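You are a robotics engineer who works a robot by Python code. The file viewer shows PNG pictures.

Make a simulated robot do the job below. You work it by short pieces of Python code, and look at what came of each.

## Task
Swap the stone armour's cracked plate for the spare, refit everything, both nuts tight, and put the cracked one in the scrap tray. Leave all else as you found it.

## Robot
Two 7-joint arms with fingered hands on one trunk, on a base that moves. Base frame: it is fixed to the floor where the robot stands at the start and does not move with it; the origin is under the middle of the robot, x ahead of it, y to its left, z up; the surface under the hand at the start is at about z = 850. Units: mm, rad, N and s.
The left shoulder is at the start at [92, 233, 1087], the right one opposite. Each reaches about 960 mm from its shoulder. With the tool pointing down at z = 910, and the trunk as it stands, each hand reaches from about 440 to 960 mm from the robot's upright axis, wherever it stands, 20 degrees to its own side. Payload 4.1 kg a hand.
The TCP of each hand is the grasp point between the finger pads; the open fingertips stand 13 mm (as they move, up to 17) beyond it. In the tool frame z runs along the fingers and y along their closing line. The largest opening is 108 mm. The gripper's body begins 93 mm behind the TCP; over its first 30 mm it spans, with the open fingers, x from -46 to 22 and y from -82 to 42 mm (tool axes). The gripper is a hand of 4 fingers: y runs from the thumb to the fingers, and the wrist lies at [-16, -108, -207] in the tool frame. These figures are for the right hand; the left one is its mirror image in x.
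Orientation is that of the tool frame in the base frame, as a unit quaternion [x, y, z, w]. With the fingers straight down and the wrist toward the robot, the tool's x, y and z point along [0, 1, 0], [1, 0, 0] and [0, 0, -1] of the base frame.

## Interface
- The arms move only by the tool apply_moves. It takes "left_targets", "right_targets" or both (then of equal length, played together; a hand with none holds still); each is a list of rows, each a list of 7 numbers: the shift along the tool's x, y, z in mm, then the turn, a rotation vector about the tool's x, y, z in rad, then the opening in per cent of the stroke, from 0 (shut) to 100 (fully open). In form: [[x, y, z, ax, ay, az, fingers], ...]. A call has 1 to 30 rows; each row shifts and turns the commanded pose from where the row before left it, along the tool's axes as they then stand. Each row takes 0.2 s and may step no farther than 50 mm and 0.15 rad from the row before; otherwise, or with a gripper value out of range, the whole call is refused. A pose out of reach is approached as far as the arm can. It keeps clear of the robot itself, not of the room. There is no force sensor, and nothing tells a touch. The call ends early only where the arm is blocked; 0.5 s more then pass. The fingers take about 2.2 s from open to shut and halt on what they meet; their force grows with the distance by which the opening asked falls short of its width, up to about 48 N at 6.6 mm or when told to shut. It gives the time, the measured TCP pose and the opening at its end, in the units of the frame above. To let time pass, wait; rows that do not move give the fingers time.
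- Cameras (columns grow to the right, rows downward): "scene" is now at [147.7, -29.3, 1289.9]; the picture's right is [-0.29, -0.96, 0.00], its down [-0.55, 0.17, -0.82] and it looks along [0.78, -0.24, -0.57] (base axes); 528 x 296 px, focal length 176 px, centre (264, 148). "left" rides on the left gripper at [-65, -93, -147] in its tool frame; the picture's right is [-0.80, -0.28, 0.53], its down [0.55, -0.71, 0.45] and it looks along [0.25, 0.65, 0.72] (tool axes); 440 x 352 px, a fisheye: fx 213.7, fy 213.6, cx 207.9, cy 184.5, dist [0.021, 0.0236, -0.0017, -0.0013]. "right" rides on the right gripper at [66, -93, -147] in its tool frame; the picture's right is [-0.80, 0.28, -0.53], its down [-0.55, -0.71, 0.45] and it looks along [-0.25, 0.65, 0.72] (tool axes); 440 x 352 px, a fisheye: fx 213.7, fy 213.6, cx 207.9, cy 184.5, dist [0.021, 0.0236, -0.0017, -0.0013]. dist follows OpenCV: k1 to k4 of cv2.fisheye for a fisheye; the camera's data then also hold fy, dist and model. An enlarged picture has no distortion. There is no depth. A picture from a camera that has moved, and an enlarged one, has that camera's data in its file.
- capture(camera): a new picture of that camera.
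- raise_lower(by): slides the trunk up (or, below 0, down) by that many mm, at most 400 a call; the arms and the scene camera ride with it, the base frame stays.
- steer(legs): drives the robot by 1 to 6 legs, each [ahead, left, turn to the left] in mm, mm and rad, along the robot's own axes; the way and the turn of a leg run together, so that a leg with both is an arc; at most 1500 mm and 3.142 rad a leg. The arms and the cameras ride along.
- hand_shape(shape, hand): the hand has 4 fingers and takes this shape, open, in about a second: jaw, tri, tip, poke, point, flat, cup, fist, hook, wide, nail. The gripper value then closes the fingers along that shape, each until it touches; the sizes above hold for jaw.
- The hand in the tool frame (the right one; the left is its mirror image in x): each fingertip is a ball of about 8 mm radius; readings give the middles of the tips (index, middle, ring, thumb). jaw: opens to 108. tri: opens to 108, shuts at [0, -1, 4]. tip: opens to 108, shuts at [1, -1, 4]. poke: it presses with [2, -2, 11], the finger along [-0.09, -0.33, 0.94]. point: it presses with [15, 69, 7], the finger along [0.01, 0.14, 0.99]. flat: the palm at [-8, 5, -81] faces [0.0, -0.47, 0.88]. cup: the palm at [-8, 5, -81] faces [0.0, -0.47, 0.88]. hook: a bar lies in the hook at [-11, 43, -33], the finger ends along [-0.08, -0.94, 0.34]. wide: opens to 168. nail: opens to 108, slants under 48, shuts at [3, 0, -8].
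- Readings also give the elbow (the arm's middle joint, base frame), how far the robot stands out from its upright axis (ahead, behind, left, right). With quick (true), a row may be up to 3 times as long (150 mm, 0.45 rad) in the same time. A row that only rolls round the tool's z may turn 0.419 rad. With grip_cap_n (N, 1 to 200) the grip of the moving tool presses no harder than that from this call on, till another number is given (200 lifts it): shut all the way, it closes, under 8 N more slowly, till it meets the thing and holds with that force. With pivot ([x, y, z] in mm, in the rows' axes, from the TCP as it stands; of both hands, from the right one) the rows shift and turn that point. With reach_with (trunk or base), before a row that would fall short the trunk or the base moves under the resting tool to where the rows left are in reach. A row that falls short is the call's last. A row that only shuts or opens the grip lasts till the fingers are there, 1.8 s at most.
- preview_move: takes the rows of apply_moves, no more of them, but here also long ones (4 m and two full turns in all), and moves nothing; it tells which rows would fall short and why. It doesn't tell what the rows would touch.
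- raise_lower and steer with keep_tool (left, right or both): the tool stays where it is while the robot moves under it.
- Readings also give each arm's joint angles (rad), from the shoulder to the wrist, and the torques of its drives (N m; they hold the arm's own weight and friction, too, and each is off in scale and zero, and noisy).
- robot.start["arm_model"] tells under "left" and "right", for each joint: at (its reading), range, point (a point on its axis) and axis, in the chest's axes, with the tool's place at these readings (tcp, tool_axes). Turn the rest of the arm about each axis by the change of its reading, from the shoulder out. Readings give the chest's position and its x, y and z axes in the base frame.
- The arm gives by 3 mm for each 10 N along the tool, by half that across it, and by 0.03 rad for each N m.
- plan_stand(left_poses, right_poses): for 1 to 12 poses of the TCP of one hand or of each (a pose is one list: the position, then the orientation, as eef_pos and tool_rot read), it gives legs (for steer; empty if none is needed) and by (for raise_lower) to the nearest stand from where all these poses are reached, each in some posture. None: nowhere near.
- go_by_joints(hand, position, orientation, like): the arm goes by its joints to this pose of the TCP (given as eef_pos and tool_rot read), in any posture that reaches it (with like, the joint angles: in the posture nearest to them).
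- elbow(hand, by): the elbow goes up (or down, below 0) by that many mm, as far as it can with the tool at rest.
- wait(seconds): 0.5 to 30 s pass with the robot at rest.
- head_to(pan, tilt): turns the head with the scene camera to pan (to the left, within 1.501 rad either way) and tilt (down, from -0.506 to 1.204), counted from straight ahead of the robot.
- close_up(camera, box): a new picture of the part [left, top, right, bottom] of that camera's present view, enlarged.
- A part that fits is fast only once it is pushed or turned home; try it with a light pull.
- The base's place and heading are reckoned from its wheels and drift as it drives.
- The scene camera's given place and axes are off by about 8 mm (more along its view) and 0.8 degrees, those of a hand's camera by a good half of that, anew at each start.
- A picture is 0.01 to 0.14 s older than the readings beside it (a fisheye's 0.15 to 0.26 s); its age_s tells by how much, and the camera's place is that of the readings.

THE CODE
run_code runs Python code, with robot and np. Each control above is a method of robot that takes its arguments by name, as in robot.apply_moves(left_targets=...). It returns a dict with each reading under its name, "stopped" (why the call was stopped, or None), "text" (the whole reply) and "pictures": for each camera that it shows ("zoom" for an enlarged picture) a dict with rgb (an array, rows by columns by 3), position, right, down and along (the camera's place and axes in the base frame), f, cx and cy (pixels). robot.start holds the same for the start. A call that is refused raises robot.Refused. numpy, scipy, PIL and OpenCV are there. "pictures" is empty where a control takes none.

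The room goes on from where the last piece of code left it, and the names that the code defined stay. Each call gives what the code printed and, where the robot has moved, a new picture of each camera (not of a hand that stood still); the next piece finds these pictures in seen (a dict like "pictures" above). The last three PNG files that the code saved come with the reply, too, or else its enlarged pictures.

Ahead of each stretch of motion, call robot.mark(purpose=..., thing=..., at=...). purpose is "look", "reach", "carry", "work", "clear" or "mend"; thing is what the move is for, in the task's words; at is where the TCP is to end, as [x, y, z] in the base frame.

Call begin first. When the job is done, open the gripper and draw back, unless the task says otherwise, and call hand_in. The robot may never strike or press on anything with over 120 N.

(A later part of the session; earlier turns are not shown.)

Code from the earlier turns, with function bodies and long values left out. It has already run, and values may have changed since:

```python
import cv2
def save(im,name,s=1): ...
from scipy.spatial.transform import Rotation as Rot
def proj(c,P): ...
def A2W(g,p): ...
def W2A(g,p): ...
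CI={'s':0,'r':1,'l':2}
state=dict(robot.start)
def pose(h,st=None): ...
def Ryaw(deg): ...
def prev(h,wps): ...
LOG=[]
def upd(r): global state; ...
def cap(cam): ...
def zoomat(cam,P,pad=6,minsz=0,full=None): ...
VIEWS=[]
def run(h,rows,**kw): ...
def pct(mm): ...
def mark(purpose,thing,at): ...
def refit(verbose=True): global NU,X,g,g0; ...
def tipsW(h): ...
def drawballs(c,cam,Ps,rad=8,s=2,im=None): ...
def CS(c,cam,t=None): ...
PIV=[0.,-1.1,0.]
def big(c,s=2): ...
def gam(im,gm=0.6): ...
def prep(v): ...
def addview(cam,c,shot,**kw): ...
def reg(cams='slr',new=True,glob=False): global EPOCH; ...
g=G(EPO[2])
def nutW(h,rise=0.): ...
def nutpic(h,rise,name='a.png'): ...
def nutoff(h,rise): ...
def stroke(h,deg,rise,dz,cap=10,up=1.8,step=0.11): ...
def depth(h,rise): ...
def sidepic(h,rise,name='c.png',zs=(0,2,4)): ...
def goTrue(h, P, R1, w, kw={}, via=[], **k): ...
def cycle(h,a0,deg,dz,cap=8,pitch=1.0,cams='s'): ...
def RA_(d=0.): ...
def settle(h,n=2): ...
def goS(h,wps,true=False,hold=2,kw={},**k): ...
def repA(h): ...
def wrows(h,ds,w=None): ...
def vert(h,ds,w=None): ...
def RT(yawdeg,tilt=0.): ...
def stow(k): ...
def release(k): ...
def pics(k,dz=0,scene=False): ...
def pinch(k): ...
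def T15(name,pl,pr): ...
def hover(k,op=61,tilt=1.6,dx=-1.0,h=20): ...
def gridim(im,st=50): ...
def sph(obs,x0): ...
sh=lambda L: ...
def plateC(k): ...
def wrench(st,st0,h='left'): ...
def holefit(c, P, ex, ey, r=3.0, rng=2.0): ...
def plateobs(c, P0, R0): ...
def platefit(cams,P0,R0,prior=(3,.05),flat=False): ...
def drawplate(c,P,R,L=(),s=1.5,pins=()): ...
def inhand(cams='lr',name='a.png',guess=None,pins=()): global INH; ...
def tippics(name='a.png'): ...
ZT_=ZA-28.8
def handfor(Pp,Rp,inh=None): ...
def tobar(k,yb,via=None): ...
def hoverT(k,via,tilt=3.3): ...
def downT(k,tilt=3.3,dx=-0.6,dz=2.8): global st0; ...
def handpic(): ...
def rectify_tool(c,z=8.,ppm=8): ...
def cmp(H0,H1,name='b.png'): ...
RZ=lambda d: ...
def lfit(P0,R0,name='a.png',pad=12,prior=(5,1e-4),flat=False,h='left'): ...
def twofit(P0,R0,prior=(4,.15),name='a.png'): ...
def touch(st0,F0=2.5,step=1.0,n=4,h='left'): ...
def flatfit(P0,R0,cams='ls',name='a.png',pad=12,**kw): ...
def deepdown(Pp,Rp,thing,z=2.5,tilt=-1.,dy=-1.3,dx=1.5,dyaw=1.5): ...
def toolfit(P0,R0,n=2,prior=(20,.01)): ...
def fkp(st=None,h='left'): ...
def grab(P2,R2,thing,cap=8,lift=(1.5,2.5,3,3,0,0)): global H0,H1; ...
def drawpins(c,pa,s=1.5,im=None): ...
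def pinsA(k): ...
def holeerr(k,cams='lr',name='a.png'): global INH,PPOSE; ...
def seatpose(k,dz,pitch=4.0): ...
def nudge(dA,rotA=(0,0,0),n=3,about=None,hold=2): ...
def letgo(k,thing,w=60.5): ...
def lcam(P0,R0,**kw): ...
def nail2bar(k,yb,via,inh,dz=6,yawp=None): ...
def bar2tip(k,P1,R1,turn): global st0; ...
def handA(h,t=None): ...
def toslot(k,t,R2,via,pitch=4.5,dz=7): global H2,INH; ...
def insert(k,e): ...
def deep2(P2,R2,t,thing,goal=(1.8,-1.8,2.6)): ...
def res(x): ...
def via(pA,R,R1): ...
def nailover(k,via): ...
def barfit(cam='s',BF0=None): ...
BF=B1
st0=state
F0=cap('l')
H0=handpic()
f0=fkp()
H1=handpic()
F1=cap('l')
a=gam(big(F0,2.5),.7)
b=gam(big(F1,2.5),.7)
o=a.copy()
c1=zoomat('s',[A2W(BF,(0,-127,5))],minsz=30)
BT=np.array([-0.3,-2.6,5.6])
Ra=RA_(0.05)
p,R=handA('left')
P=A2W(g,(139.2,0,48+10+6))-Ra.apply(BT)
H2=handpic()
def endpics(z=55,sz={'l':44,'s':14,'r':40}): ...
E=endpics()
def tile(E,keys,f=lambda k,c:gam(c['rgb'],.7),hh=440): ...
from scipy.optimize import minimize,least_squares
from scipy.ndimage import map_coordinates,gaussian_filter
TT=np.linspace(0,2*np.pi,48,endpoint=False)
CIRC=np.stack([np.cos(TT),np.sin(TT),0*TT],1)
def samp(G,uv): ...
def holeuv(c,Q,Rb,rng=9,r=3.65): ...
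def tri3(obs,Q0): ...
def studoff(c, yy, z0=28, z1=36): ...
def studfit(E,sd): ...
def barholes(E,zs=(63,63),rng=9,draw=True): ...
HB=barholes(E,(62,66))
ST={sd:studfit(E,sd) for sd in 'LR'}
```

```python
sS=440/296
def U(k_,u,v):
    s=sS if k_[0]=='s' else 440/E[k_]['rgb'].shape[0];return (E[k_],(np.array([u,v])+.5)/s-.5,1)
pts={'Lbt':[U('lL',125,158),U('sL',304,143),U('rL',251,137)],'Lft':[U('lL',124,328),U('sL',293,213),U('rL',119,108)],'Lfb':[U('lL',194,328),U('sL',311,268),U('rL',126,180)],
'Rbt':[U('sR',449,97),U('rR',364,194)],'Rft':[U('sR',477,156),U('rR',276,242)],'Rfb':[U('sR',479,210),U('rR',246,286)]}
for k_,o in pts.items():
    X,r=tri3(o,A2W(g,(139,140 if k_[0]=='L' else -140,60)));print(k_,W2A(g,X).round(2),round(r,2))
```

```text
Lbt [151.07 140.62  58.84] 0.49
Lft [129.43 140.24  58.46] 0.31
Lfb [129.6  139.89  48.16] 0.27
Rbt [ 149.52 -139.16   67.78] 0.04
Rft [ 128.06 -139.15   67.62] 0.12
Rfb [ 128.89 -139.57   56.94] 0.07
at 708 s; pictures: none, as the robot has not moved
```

```python
def barerr(zs):
    global E,HB,ST,EB
    reg('slr');E=endpics(z=np.mean(zs)-8);HB=barholes(E,zs,rng=6)
    d=HB['L']-HB['R'];n=np.array([-0.02,-d[2]/254,1.])
    EB={sd:HB[sd]-10*n-np.r_[ST[sd],48] for sd in 'LR'};print('bottom-stud',{k_:v.round(2).tolist() for k_,v in EB.items()},'w',state['left_width'],wrench(state,st0)[2]);return EB
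st0=state
cB=A2W(g,(139.6,0.4,53.3))
nudge([-0.6,-0.75,-1.6],[1.0,0,0.3],n=3,about=cB,hold=3);EB=barerr((60,64))
```

```text
Traceback (most recent call last):
  File "code24", line 54, in reg
    out={c:look(c) for c in cams};refit(glob,local=not glob)
           ~~~~^^^
  File "code12", line 60, in look
    uv=proj(C(full,cam),P);H,W=full['rgb'].shape[:2]
            ~^^^^^^^^^^
  File "code5", line 37, in C
    def C(c,cam): return corr(c,X[6*CI[cam]:6*CI[cam]+6])
                         ~~~~^^^^^^^^^^^^^^^^^^^^^^^^^^^^
  File "code5", line 8, in corr
    M2=M@Rot.from_rotvec(e[3:]).as_matrix()
         ~~~~~~~~~~~~~~~^^^^^^^
ValueError: Expected `rot_vec` to have shape (3,) or (N, 3), got (0,)
at 710 s; pictures: scene
```

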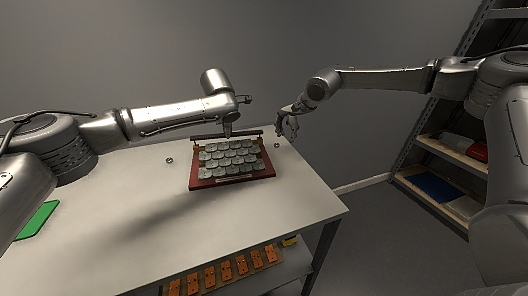

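```python
tprev=sorted({v['shot'][1] for v in VIEWS})[-1];print(tprev,state['time'])
Xn=np.zeros(18)
for cam in 'slr':
    v=[v for v in VIEWS if v['shot']==(cam,tprev)][0];prep(v);M=v['M'];ce=E[cam+'L'];M2=np.array([ce[q] for q in ('right','down','along')]).T
    ee=np.r_[M.T@(np.array(ce['position'])-np.array(v['c']['position'])),Rot.from_matrix(M.T@M2).as_rotvec()]-NU[(cam,tprev)];Xn[6*CI[cam]:6*CI[cam]+6]=ee
print(Xn.reshape(3,6)*[1,1,1,57.3,57.3,57.3]);X=Xn
import types
mine={'P3','R3','B1','Rb','Pb','Bl','F0','F1','BT','Ra','E','TT','CIRC','HB','ST','sS','U','pts','cB','EB','samp','tri3','tile','L','n','f','o','a','b','r','c'}
def names(co):
    s=set(co.co_names)
    for q in co.co_consts:
        if isinstance(q,types.CodeType):s|=names(q)
    return s
for nm,fn in list(globals().items()):
    if isinstance(fn,types.FunctionType) and fn.__code__.co_filename.startswith('code') and int(fn.__code__.co_filename[4:])<177:
        x_=names(fn.__code__)&mine
        if x_:print(nm,x_)
EB=barerr((60,64))
```

```text
707.9 709.6
[[ 1.82  1.49  3.92  0.46 -0.2  -0.39]
 [ 4.67 -3.94 -0.8   0.25 -0.43 -0.46]
 [-2.3   2.58  5.65 -0.13 -0.23 -0.09]]
T {'U'}
T2 {'U'}
refit {'tile'}
TA {'U'}
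T15 {'U'}
sph {'U'}
board [ 663.48 -206.82   -2.84] {'s': 36, 'l': 27, 'r': 36}
L [137.69 126.71  65.58] res 0.40
R [ 139.38 -127.67   57.84] res 0.23
bottom-stud {'L': [-1.34, 0.16, 7.58], 'R': [0.81, -0.03, -0.16]} w 15.0 (0, array([ 0.3, -0.1, -0.3]), 0.46)
at 710 s; pictures: a.png, b.png
```

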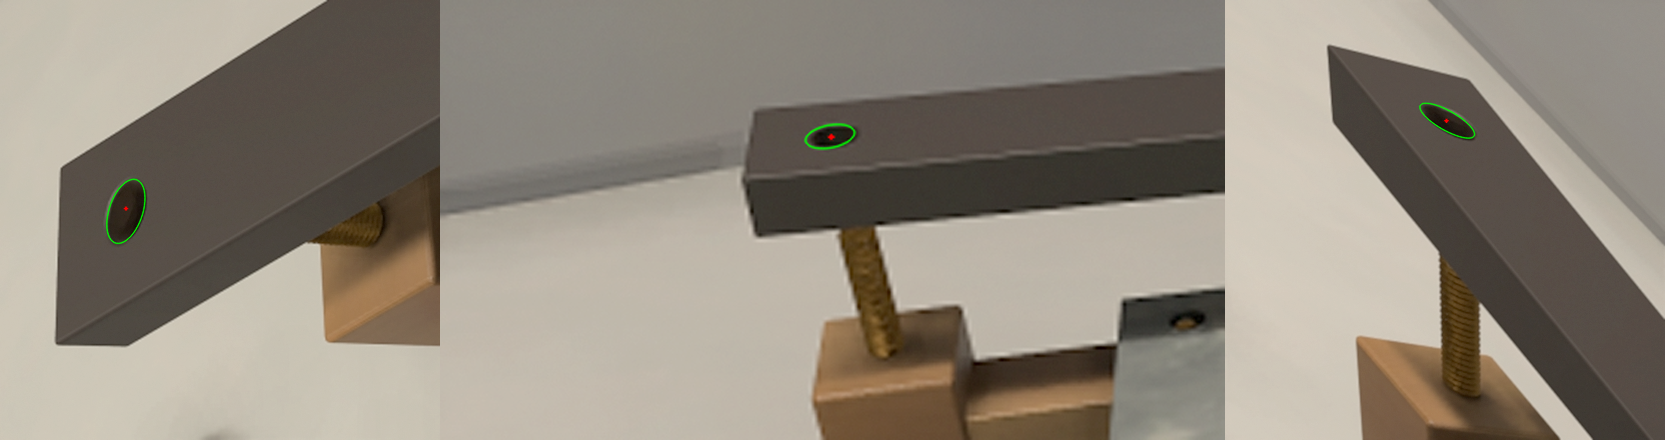

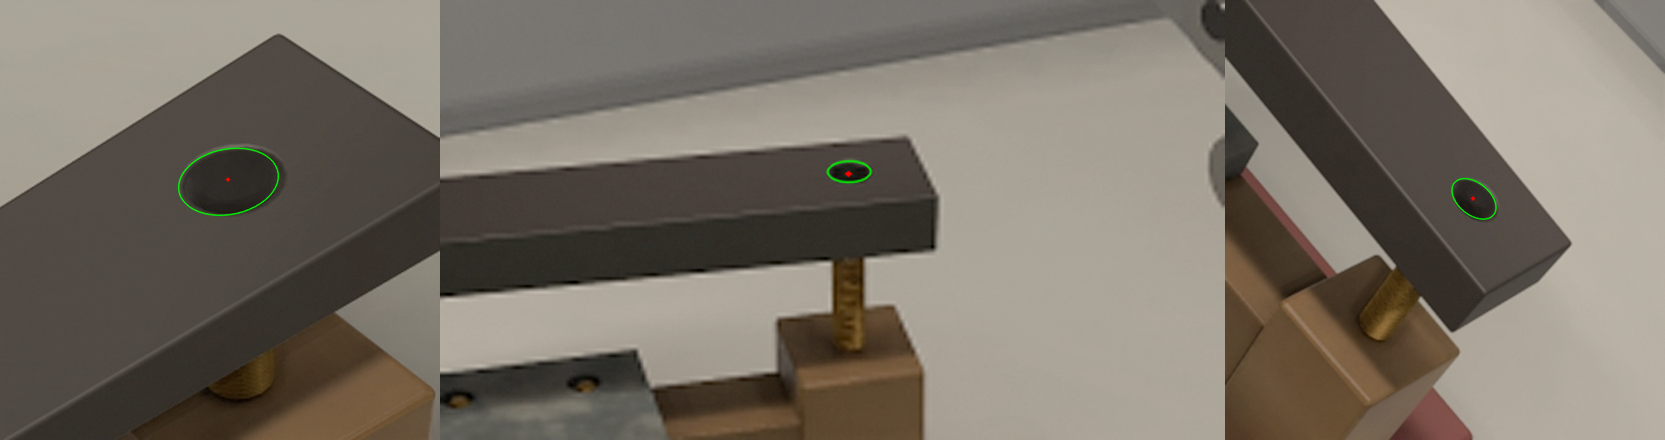

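```python
repA('left')
for tt in (707.9,709.6):
    p,R=handA('left',tt);st=[s for s in LOG if s['time']==tt][-1];print(tt,W2A(g,p),np.degrees((Rot.from_euler('z',-g[3])*R*Ryaw(0).inv()).as_rotvec()),np.degrees((Rot.from_euler('z',-g[3])*pose('left',st)[1]*Ryaw(0).inv()).as_rotvec()),st['left_joint angles'],st['left_fingertips'])
F2=cap('l');a=gam(big(F1,2.5),.7);b=gam(big(F2,2.5),.7);o=a.copy();o[...,0]=a.mean(2);o[...,1]=o[...,2]=b.mean(2);save(o,'c.png')
```

```text
true A [141.7   -3.68  65.69] yaw rel 0.02 tilt [0.45 0.89] | read A [141.57  -3.67  66.23] w 15.0 tau [27.6, 7.91, 10.28, -0.63, -1.91, 0.37, 0.09]
707.9 [142.74  -0.36  69.13] [ 0.24 -0.51 -0.31] [-0.15 -0.33 -0.4 ] [1.613, 0.447, -1.306, 1.4, 1.031, -1.346, 1.293] [[-9.5, 13.8, 4.3], [9.1, 12.6, 4.6], [27.6, -5.6, -71.4], [1.3, -19.7, 2.4]]
709.6 [141.7   -3.68  65.69] [ 0.91 -0.4   0.03] [ 0.66 -0.31 -0.08] [1.616, 0.436, -1.312, 1.396, 1.028, -1.356, 1.299] [[-10.0, 13.8, 4.5], [9.1, 12.6, 4.6], [27.6, -5.6, -71.4], [1.3, -19.7, 2.4]]
at 710 s; pictures: c.png
```

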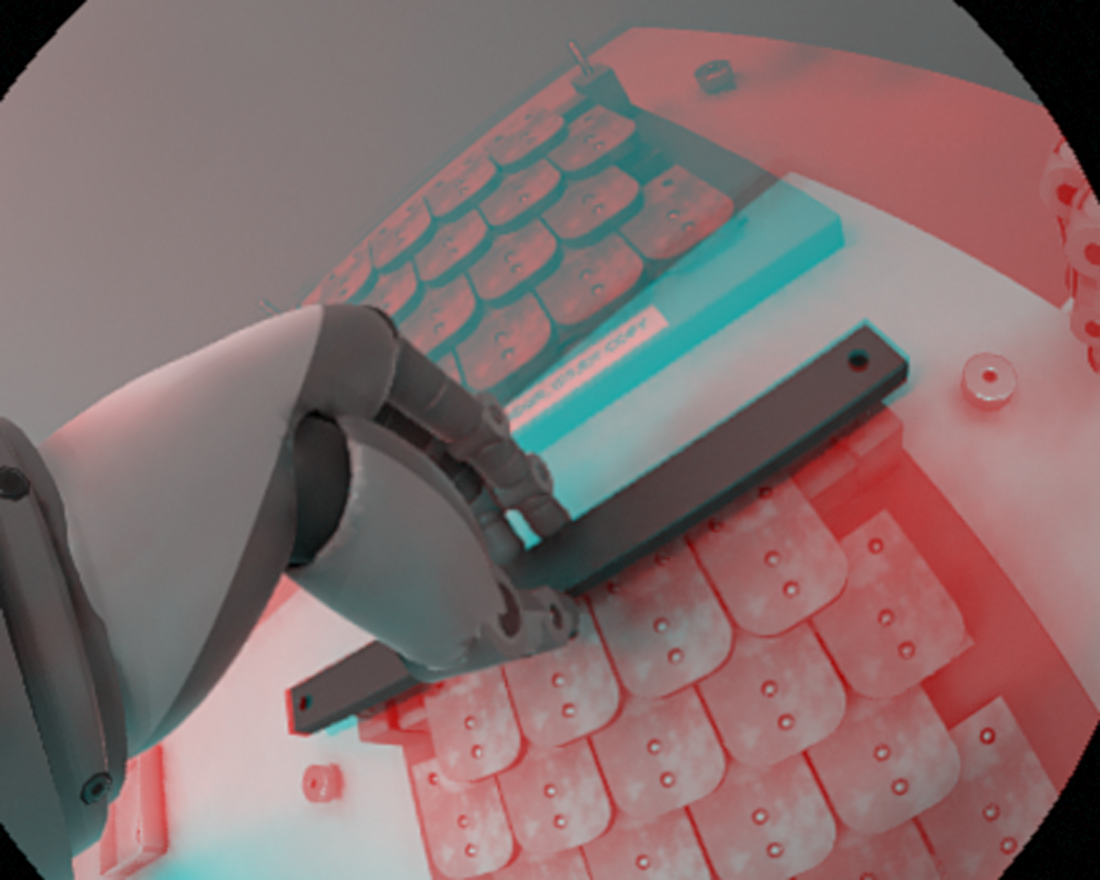

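```python
cB=A2W(g,(138.8,-0.4,51.5))
nudge([0,0.1,-3.0],[0,0,-0.3],n=4,about=cB,hold=3);EB=barerr((61,56));repA('left')
```

```text
board [ 663.69 -207.46   -2.88] {'s': 36, 'l': 27, 'r': 36}
L [138.22 127.06  62.37] res 0.86
R [ 138.96 -127.26   55.48] res 0.19
bottom-stud {'L': [-0.81, 0.48, 4.37], 'R': [0.39, 0.35, -2.52]} w 14.8 (0, array([ 0.3, -0.2, -0.3]), 1.11)
true A [141.86  -1.7   64.92] yaw rel -0.01 tilt [0.4  0.91] | read A [142.11  -2.4   64.53] w 14.8 tau [27.77, 7.44, 10.2, -0.74, -1.91, 0.37, 0.07]
at 712 s; pictures: scene, left, a.png, b.png
```

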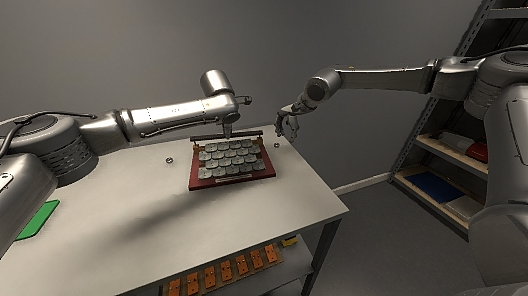

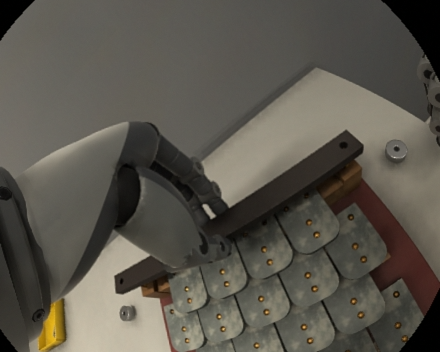

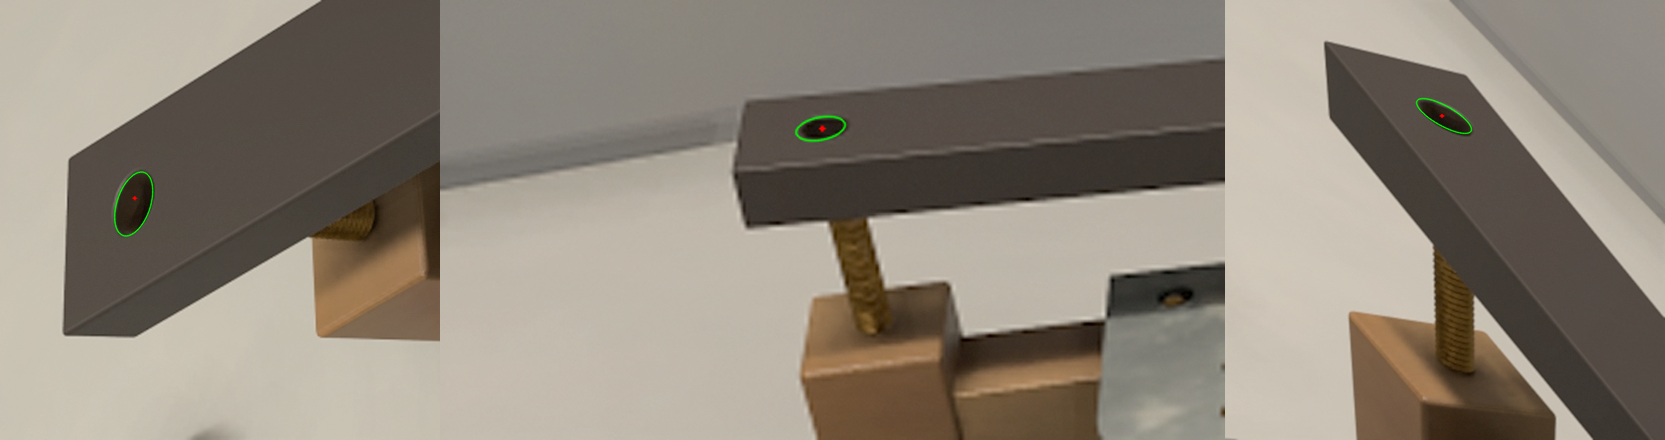

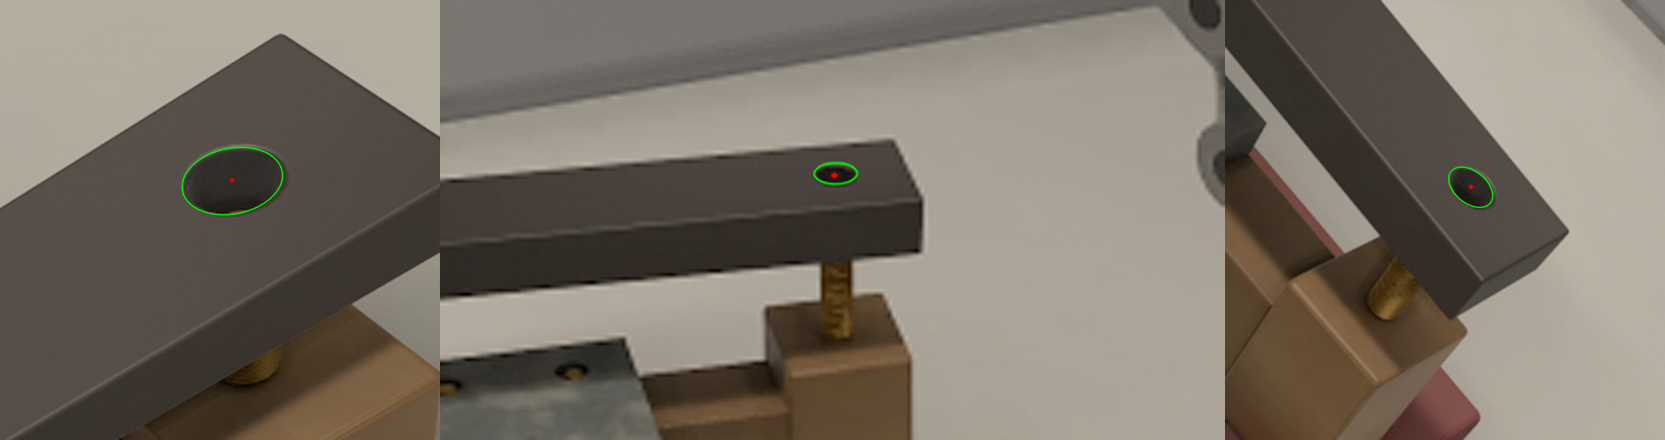

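```python
cB=A2W(g,(138.8,-0.1,49))
nudge([0.35,-0.25,-2.0],[0,0,-0.18],n=2,about=cB,hold=0);nudge([0,0,-5.0],n=4,about=cB,hold=3);EB=barerr((55.5,49));repA('left')
```

```text
board [ 663.86 -207.07   -2.85] {'s': 36, 'l': 27, 'r': 36}
L [138.77 127.11  56.13] res 0.53
R [ 137.89 -127.44   48.69] res 0.66
bottom-stud {'L': [-0.26, 0.54, -1.87], 'R': [-0.68, 0.19, -9.31]} w 14.7 (0, array([-0.2, -0.2,  0.1]), 0.82)
true A [141.26  -2.81  57.91] yaw rel -0.56 tilt [0.43 1.11] | read A [141.77  -3.19  58.43] w 14.7 tau [27.99, 7.52, 10.29, -0.44, -1.92, 0.37, 0.09]
at 714 s; pictures: scene, left, a.png, b.png
```

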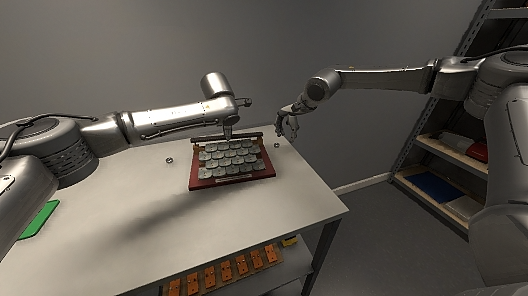

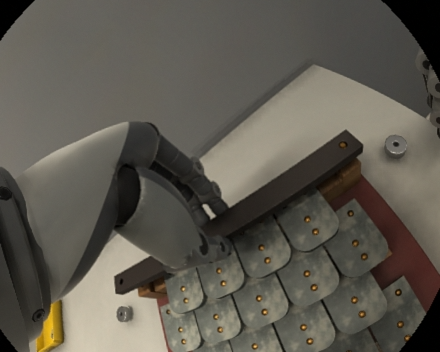

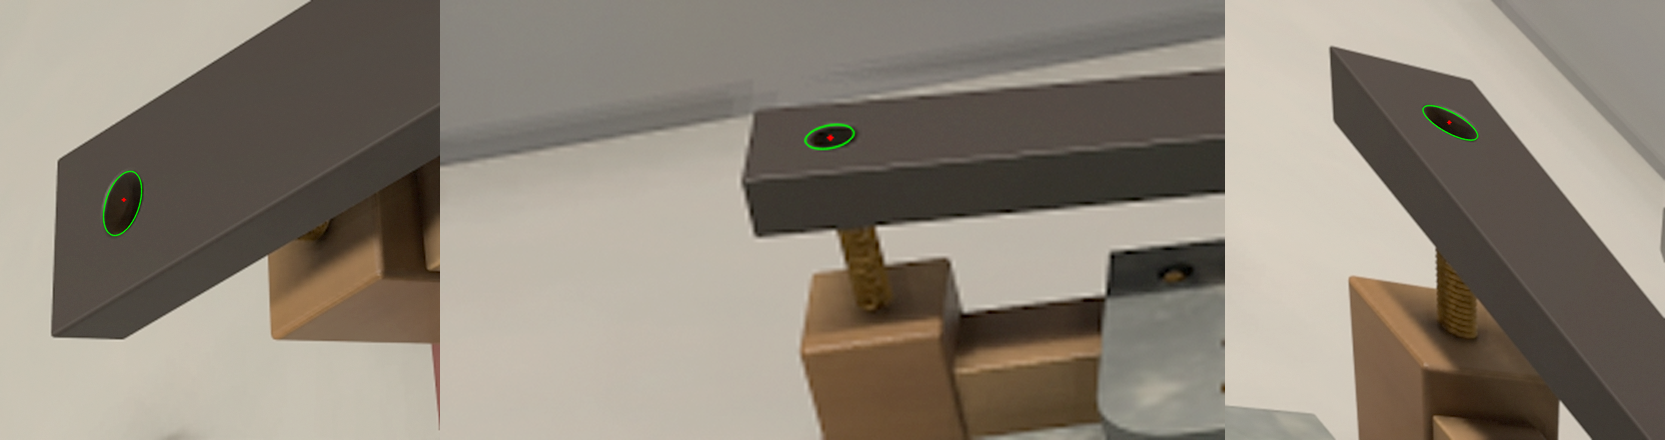

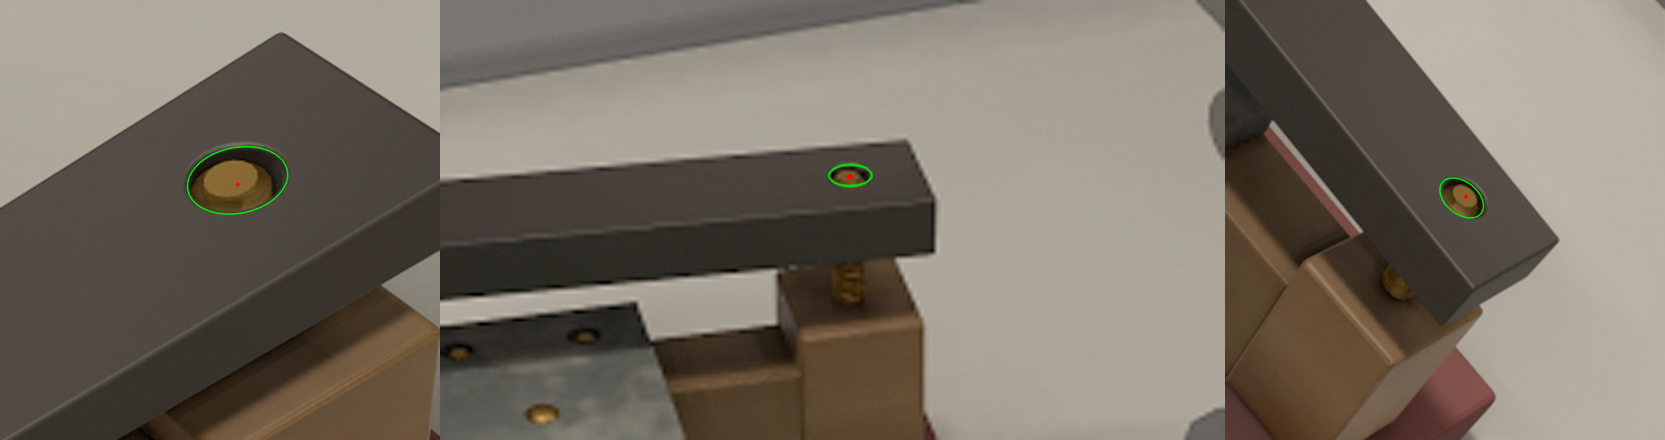

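```python
mark('carry','bar',A2W(g,(141.5,-2,40.5)))
nudge([0.2,0,-7.5],[-0.9,0,0.1],n=5,about=A2W(g,(138.5,0,47)),hold=1);Fm=wrench(state,st0)[2];print(Fm)
if Fm[1][2]>-2.5:
    nudge([0,0,-9.3],n=6,about=A2W(g,(138.5,0,40)),hold=3)
EB=barerr((37,35.5));repA('left')
```

```text
(0, array([-0.4,  0.1,  0.4]), 0.46)
board [ 663.73 -207.56   -2.87] {'s': 36, 'l': 25, 'r': 36}
L [137.19 123.71  44.42] res 3.29
R [ 149.66 -130.56   29.05] res 1.71
bottom-stud {'L': [-1.84, -2.54, -13.58], 'R': [11.09, -2.62, -28.95]} w 14.9 (0, array([ 0.1, -0.1,  0.1]), 0.37)
true A [141.49  -0.67  41.08] yaw rel -0.42 tilt [0.4  0.08] | read A [142.23  -1.62  41.63] w 14.9 tau [27.88, 7.97, 10.32, -0.49, -1.94, 0.4, 0.09]
at 718 s; pictures: scene, left, a.png, b.png
```

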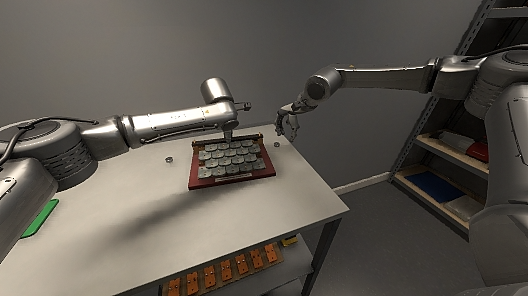

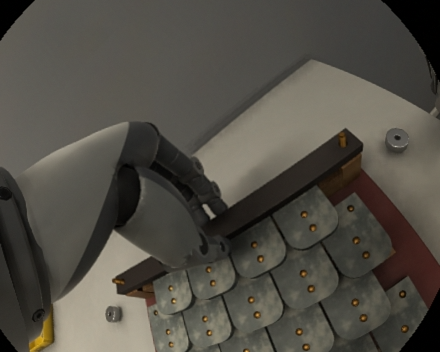

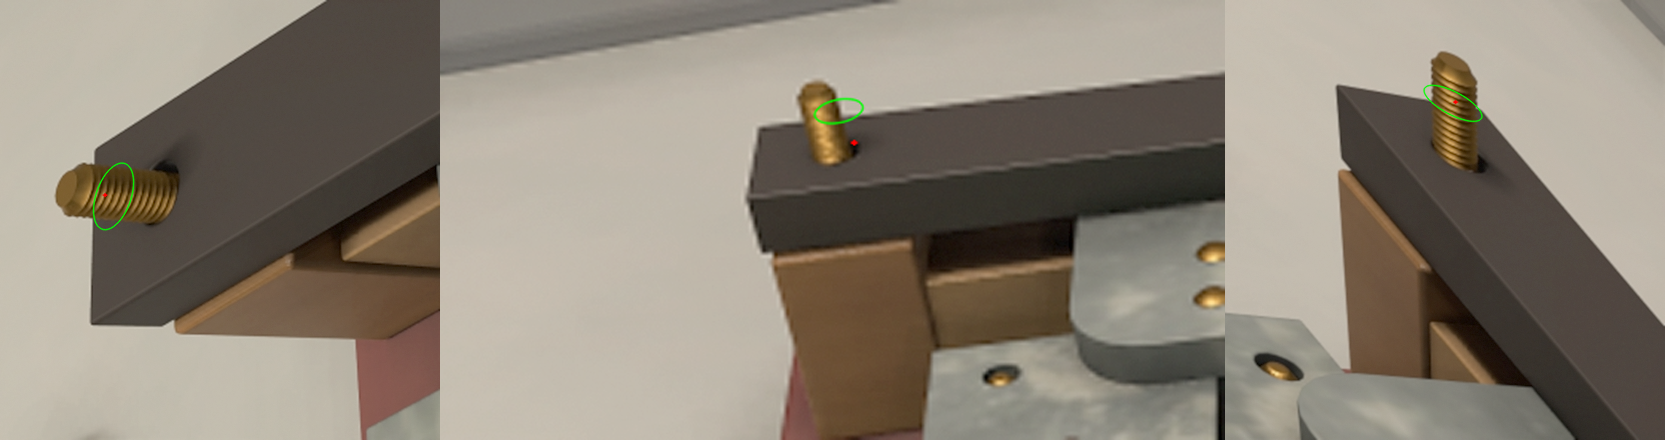

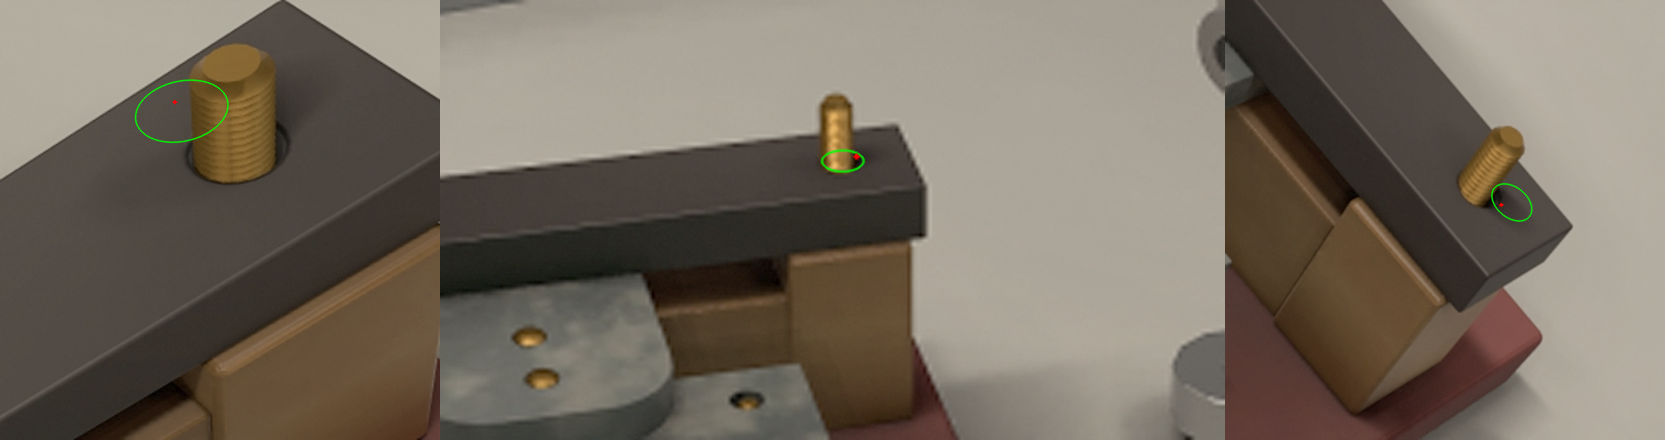

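```python
NL0=np.array([805,15,ZT_+14]);NR0=np.array([792,-413,ZT_+14])
EN={}
for cam in 'lsr':
    for sd,Q in (('L',NL0),('R',NR0)):
        try:EN[cam+sd]=CS(zoomat(cam,Q+np.array([[20,20,4],[-20,20,-14],[20,-20,4],[-20,-20,-14]]),pad=1),cam)
        except Exception as ex:print(cam,sd,ex)
save(tile(EN,['lL','sL','rL']),'a.png');save(tile(EN,['lR','sR','rR']),'b.png')
```

```text
at 718 s; pictures: a.png, b.png
```

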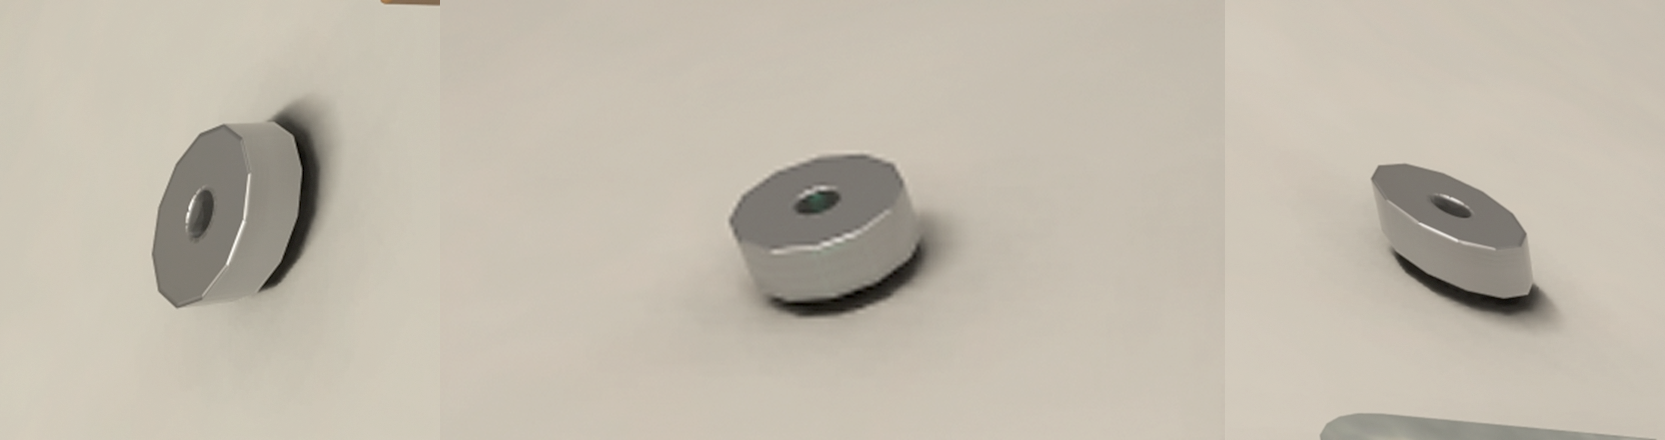

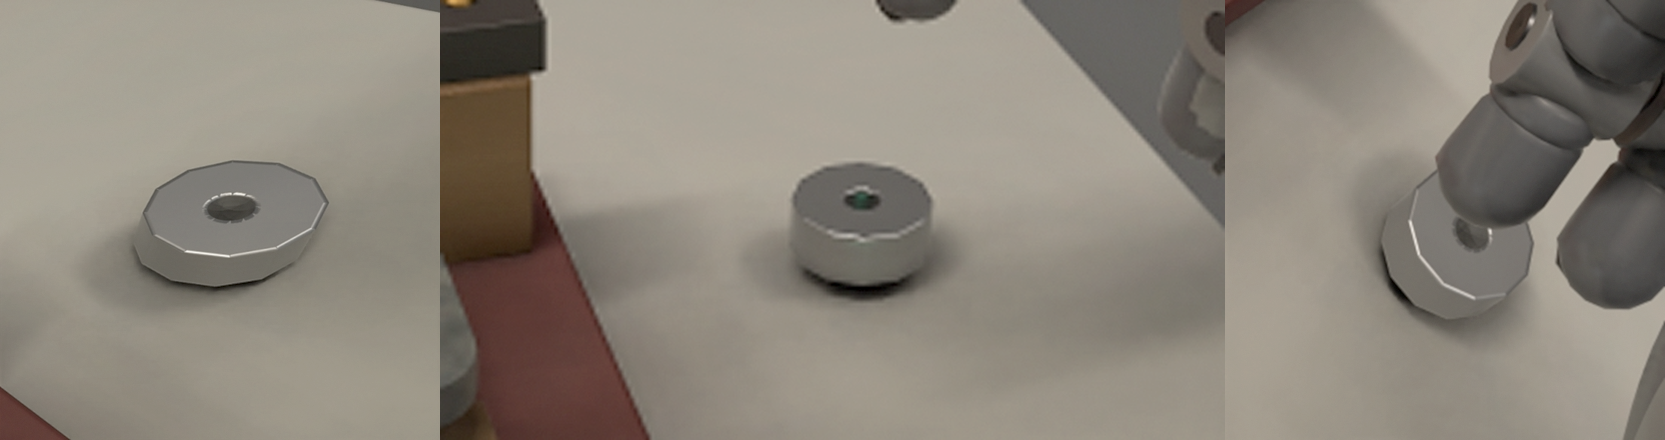

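```python
def Uv(EE,k_,u,v,w=1):
    s=440/EE[k_]['rgb'].shape[0];return (EE[k_],(np.array([u,v])+.5)/s-.5,w)
NLW,r_=tri3([Uv(EN,'lL',199,213),Uv(EN,'sL',377,200),Uv(EN,'rL',227,206)],NL0);print(NLW,r_,NLW[2]-ZT_)
NRW,r_=tri3([Uv(EN,'lR',232,207),Uv(EN,'sR',421,199),Uv(EN,'rR',247,233)],NR0);print(NRW,r_,NRW[2]-ZT_)
R1=Ryaw(64);Pn=np.r_[NLW[:2],ZT_+14+2.5]-R1.apply(PIV)
pv=prev('left',[(A2W(g,(140,0,75)),Ryaw(0)),(A2W(g,(135,130,80)),Ryaw(35)),(Pn+[0,0,25],R1),(Pn,R1),(nutW('left',30),R1),(nutW('left',4),R1)]);print(pv['text'][:300])
mark('clear','bar',A2W(g,(141,0,75)))
run('left',vert('left',(-0.6,))+[[0,0,0,0,0,0,pct(36)]])
p,R=pose('left');mark('reach','left nut',Pn)
goS('left',[(p+[0,0,36],R,pct(38)),(A2W(g,(135,130,82)),Ryaw(36),pct(42)),(Pn+[0,-4,52],R1,pct(42)),(Pn+[0,0,19],R1,pct(42))],v=26,rnd=25,hold=3)
reg('slr');repA('left');print(state['left_fingertips'],state['left_width'])
a=zoomat('l',[NLW],minsz=80);save(gam(drawballs(a,'l',tipsW('left')),.8),'a.png')
b=zoomat('s',[nutW('right',0),nutW('left',0),A2W(g,(0,0,0))],pad=8);save(gam(big(b,2.4),.7),'b.png')
```

```text
[805.45  18.46 861.64] 0.8687372727879958 13.068899581660958
[ 789.89 -416.47  860.99] 0.4365757786515261 12.422766037862061
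every row is in reach
left fingertips at the last pose, as now bent (base frame): [[823.0, -80.0, 926.0], [806.0, -72.0, 927.0], [782.0, -81.0, 1002.0], [799.0, -106.0, 928.0]]
board [ 663.49 -207.25   -2.88] {'s': 36, 'l': 0, 'r': 36}
true A [128.82 232.3    6.13] yaw rel 66.86 tilt [-0.34  0.08] | read A [128.82 232.3    6.13] w 40.6 tau [27.88, 7.45, 9.3, -1.23, -1.76, -0.33, 0.04]
[[-9.1, 28.9, 5.1], [9.4, 28.9, 3.6], [27.3, -6.6, -60.3], [2.5, -28.9, 3.5]] 40.6
at 723 s; pictures: scene, left, a.png, b.png
```

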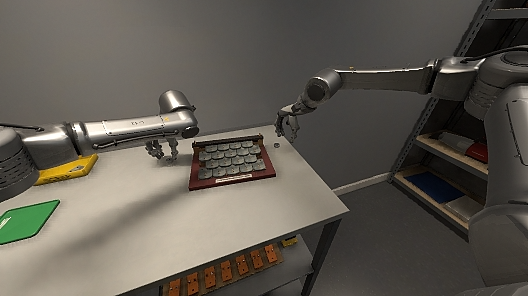

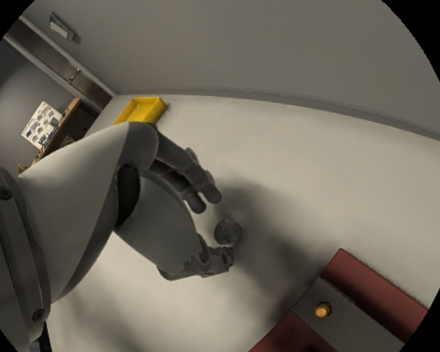

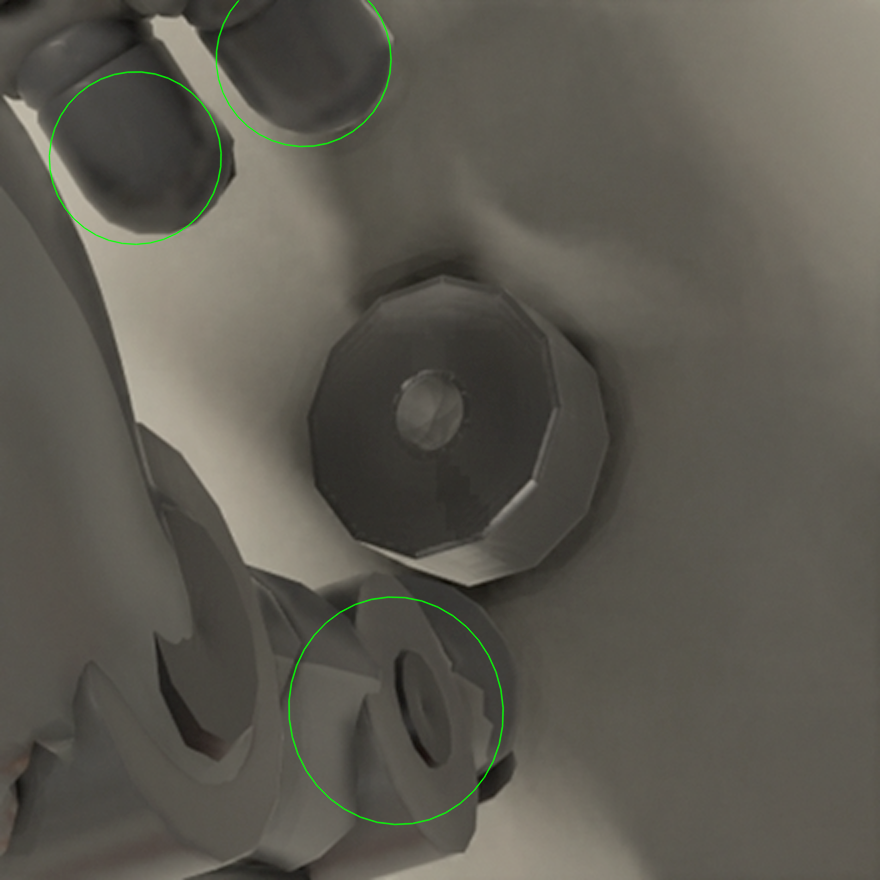

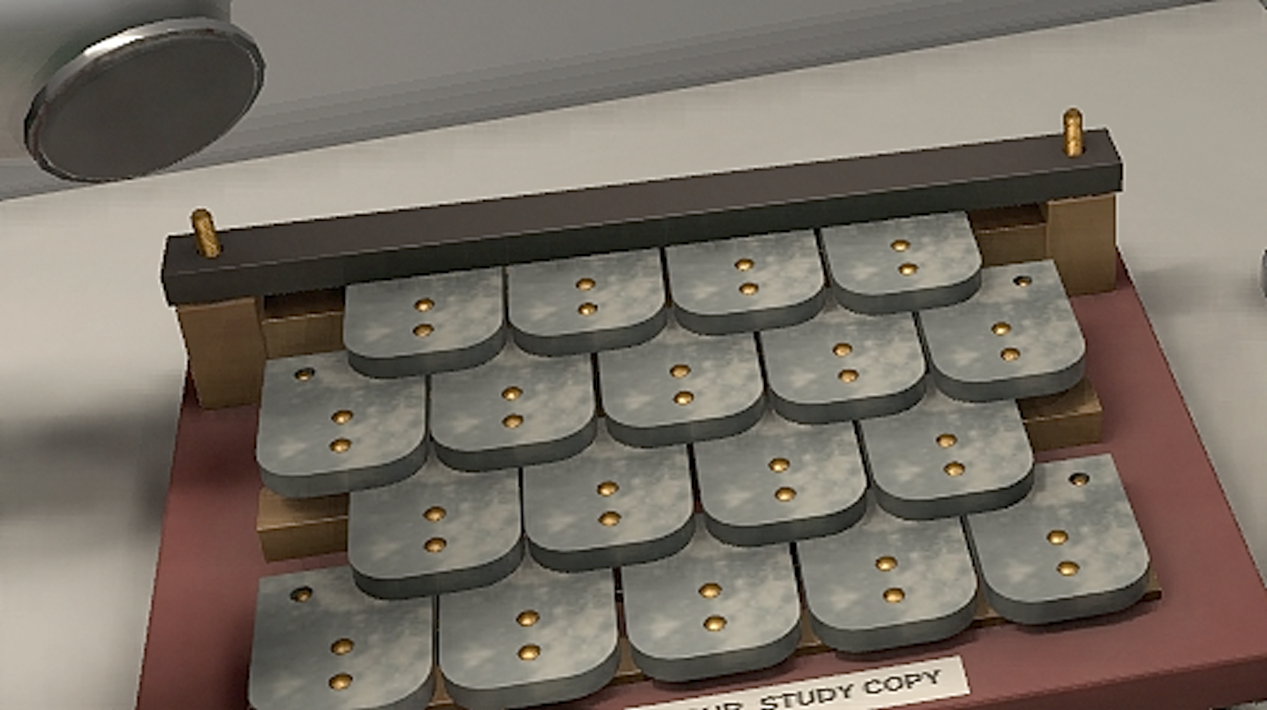

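```python
NRAD=13.0;NH=12.0
def nutedges(P,Rn,c,nper=4,rad=None):
    rad=rad or NRAD
    a=np.arange(13)*np.pi/6;V=np.stack([np.cos(a),np.sin(a),0*a],1)*rad;cl=Rn.inv().apply(np.array(c['position'])-P);pts=[];tg=[]
    fr=[np.dot(cl-(V[i]+V[i+1])/2,(V[i]+V[i+1]))>0 for i in range(12)]
    for i in range(12):
        d=V[i+1]-V[i]
        for s in (np.arange(nper)+.5)/nper:
            pts.append(V[i]+s*d);tg.append(d/np.linalg.norm(d))
            if fr[i]:pts.append(V[i]+s*d+[0,0,-NH]);tg.append(d/np.linalg.norm(d))
        if fr[i]!=fr[i-1]:
            for s in np.linspace(.15,.85,6):pts.append(V[i]+[0,0,-NH*s]);tg.append([0,0,1.])
    return np.array(pts),np.array(tg)
def nutfit(cs,P0,R0,prior=(5,.15),rngs=(2.5,1.5,.8,.5),phase=True,ws=None):
    Gs=[gaussian_filter(np.log(c['rgb'].astype(float).mean(2)+10),1.0) for c in cs];ws=ws or [1]*len(cs)
    def once(P0,R0,Pp,Rp):
        P,Rn=np.array(P0,float),R0
        for rg in rngs:
            obs=[];tot=0
            for c,Gm,w in zip(cs,Gs,ws):
                pl,tl=nutedges(P,Rn,c);u=proj(c,P+Rn.apply(pl));u2=proj(c,P+Rn.apply(pl+tl*.2));t_=u2-u;t_/=np.linalg.norm(t_,axis=1)[:,None];n_=t_[:,::-1]*[1,-1]
                ppm=c['f']/np.linalg.norm(np.array(c['position'])-P);ss=np.arange(-rg*ppm,rg*ppm+.1,.25)
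                pr=sum(samp(Gm,u[:,None]+n_[:,None]*ss[None,:,None]+t_[:,None]*q*ppm) for q in (-.4,0,.4))/3;gr=np.abs(np.gradient(pr,axis=1))*4
                sc=np.minimum(gr,.06+gr*.1)*np.exp(-.5*(ss/(rg*ppm))**2);j=sc.argmax(1);m=gr[np.arange(len(j)),j];ok=(m>.008)&(j>0)&(j<len(ss)-1)
                tot+=np.minimum(m[ok],.05).sum();obs.append((c,pl[ok],n_[ok],(u+n_*ss[j][:,None])[ok],ppm/w,np.sqrt(np.minimum(m[ok],.04)/.04)))
            def res(x):
                Pn=P+x[:3];R2_=Rot.from_rotvec(x[3:])*Rn;r=[((proj(c,Pn+R2_.apply(pl))-q)*n_).sum(1)/ppm/(.12*rg+.05)*wt for c,pl,n_,q,ppm,wt in obs]
                r=np.concatenate(r);r=np.sign(r)*np.sqrt(np.log1p(r*r))
                return np.r_[r,(Pn-Pp)/prior[0],np.cross(Rp.apply([0,0,1]),R2_.apply([0,0,1]))/prior[1]]
            s=least_squares(res,np.zeros(6),x_scale=[1,1,1,.05,.05,.05]);P=P+s.x[:3];Rn=Rot.from_rotvec(s.x[3:])*Rn
        n_ok=sum(len(o[1]) for o in obs);return P,Rn,n_ok*.7-2*s.cost,n_ok
    best=max((once(P0,R0*Rot.from_euler('z',a,degrees=True),P0,R0) for a in ((0,10,20) if phase else (0,))),key=lambda r:r[2]);return best
def drawnut(c,P,Rn,s=1.5,stud=None,gm=.7):
    im=gam(big(c,s),gm).copy();pl,_=nutedges(P,Rn,c,nper=5)
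    for u in proj(c,P+Rn.apply(np.vstack([pl,CIRC[::3]*3.2]))):cv2.circle(im,tuple((((u+.5)*s-.5)*16).astype(int).tolist()),20,(0,255,0),-1,cv2.LINE_AA,4)
    if stud is not None:
        cv2.polylines(im,[(((proj(c,stud+CIRC*2)+.5)*s-.5)*16).astype(np.int32)],True,(255,0,255),1,cv2.LINE_AA,4)
    return im
def nutlook(h,P0,R0,cams,name='a.png',stud=None,own=CS,**kw):
    cs=[]
    for cam in cams:
        try:cs.append(CS(zoomat(cam,P0+np.array([[a,b,z] for a in (-17,17) for b in (-17,17) for z in (3,-17)]),pad=0),cam))
        except robot.Refused:pass
    P,Rn,sc,n=nutfit(cs,P0,R0,**kw);p,R=handA(h);ax=Rn.apply([0,0,1])
    print('nut',P.round(2),'A',W2A(g,P).round(2),'tiltA',(Rot.from_euler('z',-g[3]).apply(ax)[:2]*57.3).round(1),'phase %.1f'%(Rn.as_euler('zyx',degrees=True)[0]%30),'tool',R.inv().apply(P-p).round(2),'score %.0f/%d'%(sc,n))
    ims=[drawnut(c,P,Rn,1.5,stud) for c in cs];save(np.hstack([cv2.resize(i,None,fx=560/i.shape[0],fy=560/i.shape[0])[:,(int(i.shape[1]*560/i.shape[0])-560)//2:][:,:560] for i in ims]),name);return P,Rn
PN,RN=nutlook('left',NLW,Rot.identity(),'l',prior=(5,.01))
PN2,RN2=nutlook('left',PN,RN,'lsr',name='b.png',prior=(5,.1))
```

```text
nut [805.23  21.19 857.29] A [130.1  235.27 -20.08] tiltA [-0.7  0.1] phase 5.1 tool [-0.17  3.26 26.21] score -4/81
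nut [805.15  20.95 857.81] A [130.03 235.02 -19.56] tiltA [-2.2  0.5] phase 6.0 tool [-0.2   3.01 25.68] score -13/199
at 723 s; pictures: a.png, b.png
```

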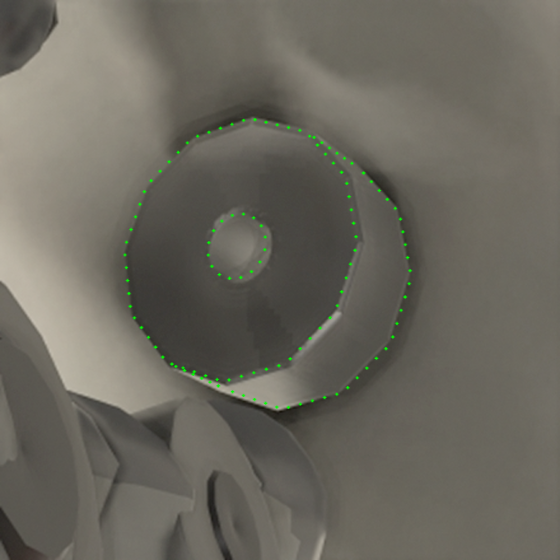

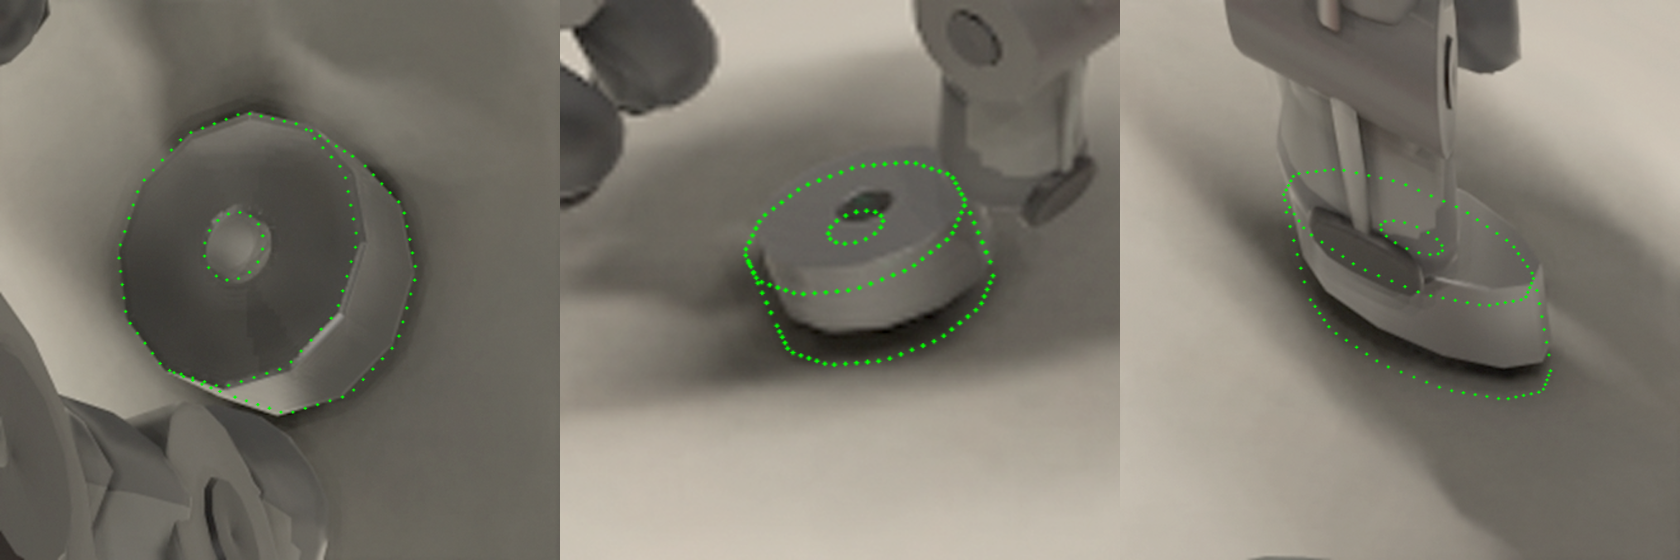

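```python
best=[]
for NRAD in (12.2,12.5,12.8):
    for NH in (10,11,12):
        a1=nutfit([EN['lL'],EN['sL'],EN['rL']],NLW,Rot.from_euler('z',5,degrees=True),prior=(1,.02),phase=False,rngs=(1.2,.7,.5))
        a2=nutfit([EN['lR'],EN['sR'],EN['rR']],NRW,Rot.identity(),prior=(1,.02),rngs=(1.2,.7,.5))
        print(NRAD,NH,round(a1[2]),round(a2[2]),a1[0].round(1),a2[0].round(1));best.append((a1[2]+a2[2],NRAD,NH,a1,a2))
_,NRAD,NH,a1,a2=max(best,key=lambda b:b[0]);print(NRAD,NH)
save(np.hstack([drawnut(EN[k_],a1[0],a1[1]) for k_ in ('lL','rL')]),'b.png');save(np.hstack([drawnut(EN[k_],a2[0],a2[1]) for k_ in ('lR','rR')]),'c.png')
PN,RN=nutlook('left',NLW,a1[1],'lsr',prior=(2,.02),phase=False)
```

```text
12.2 10 -16 -23 [806.   19.3 860.8] [ 789.9 -416.5  860.9]
12.2 11 -68 14 [805.8  19.3 861.2] [ 789.9 -416.3  861. ]
12.2 12 -33 14 [806.   19.2 861.2] [ 789.9 -416.3  861.2]
12.5 10 -43 11 [805.2  18.6 861.4] [ 789.9 -416.5  861. ]
12.5 11 -40 31 [805.7  19.1 861.3] [ 790.1 -416.5  861. ]
12.5 12 -50 26 [805.6  18.9 861.4] [ 790.1 -416.6  860.9]
12.8 10 -2 18 [805.4  18.7 861.4] [ 790.1 -416.4  860.8]
12.8 11 7 58 [805.4  18.7 861.5] [ 790.2 -416.5  860.9]
12.8 12 -8 30 [805.4  18.7 861.5] [ 790.1 -416.5  860.9]
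12.8 11
nut [805.37  19.01 861.05] A [130.35 233.09 -16.32] tiltA [-0.4  1.1] phase 7.0 tool [-1.23  1.36 22.44] score -35/227
at 723 s; pictures: b.png, c.png, a.png
```

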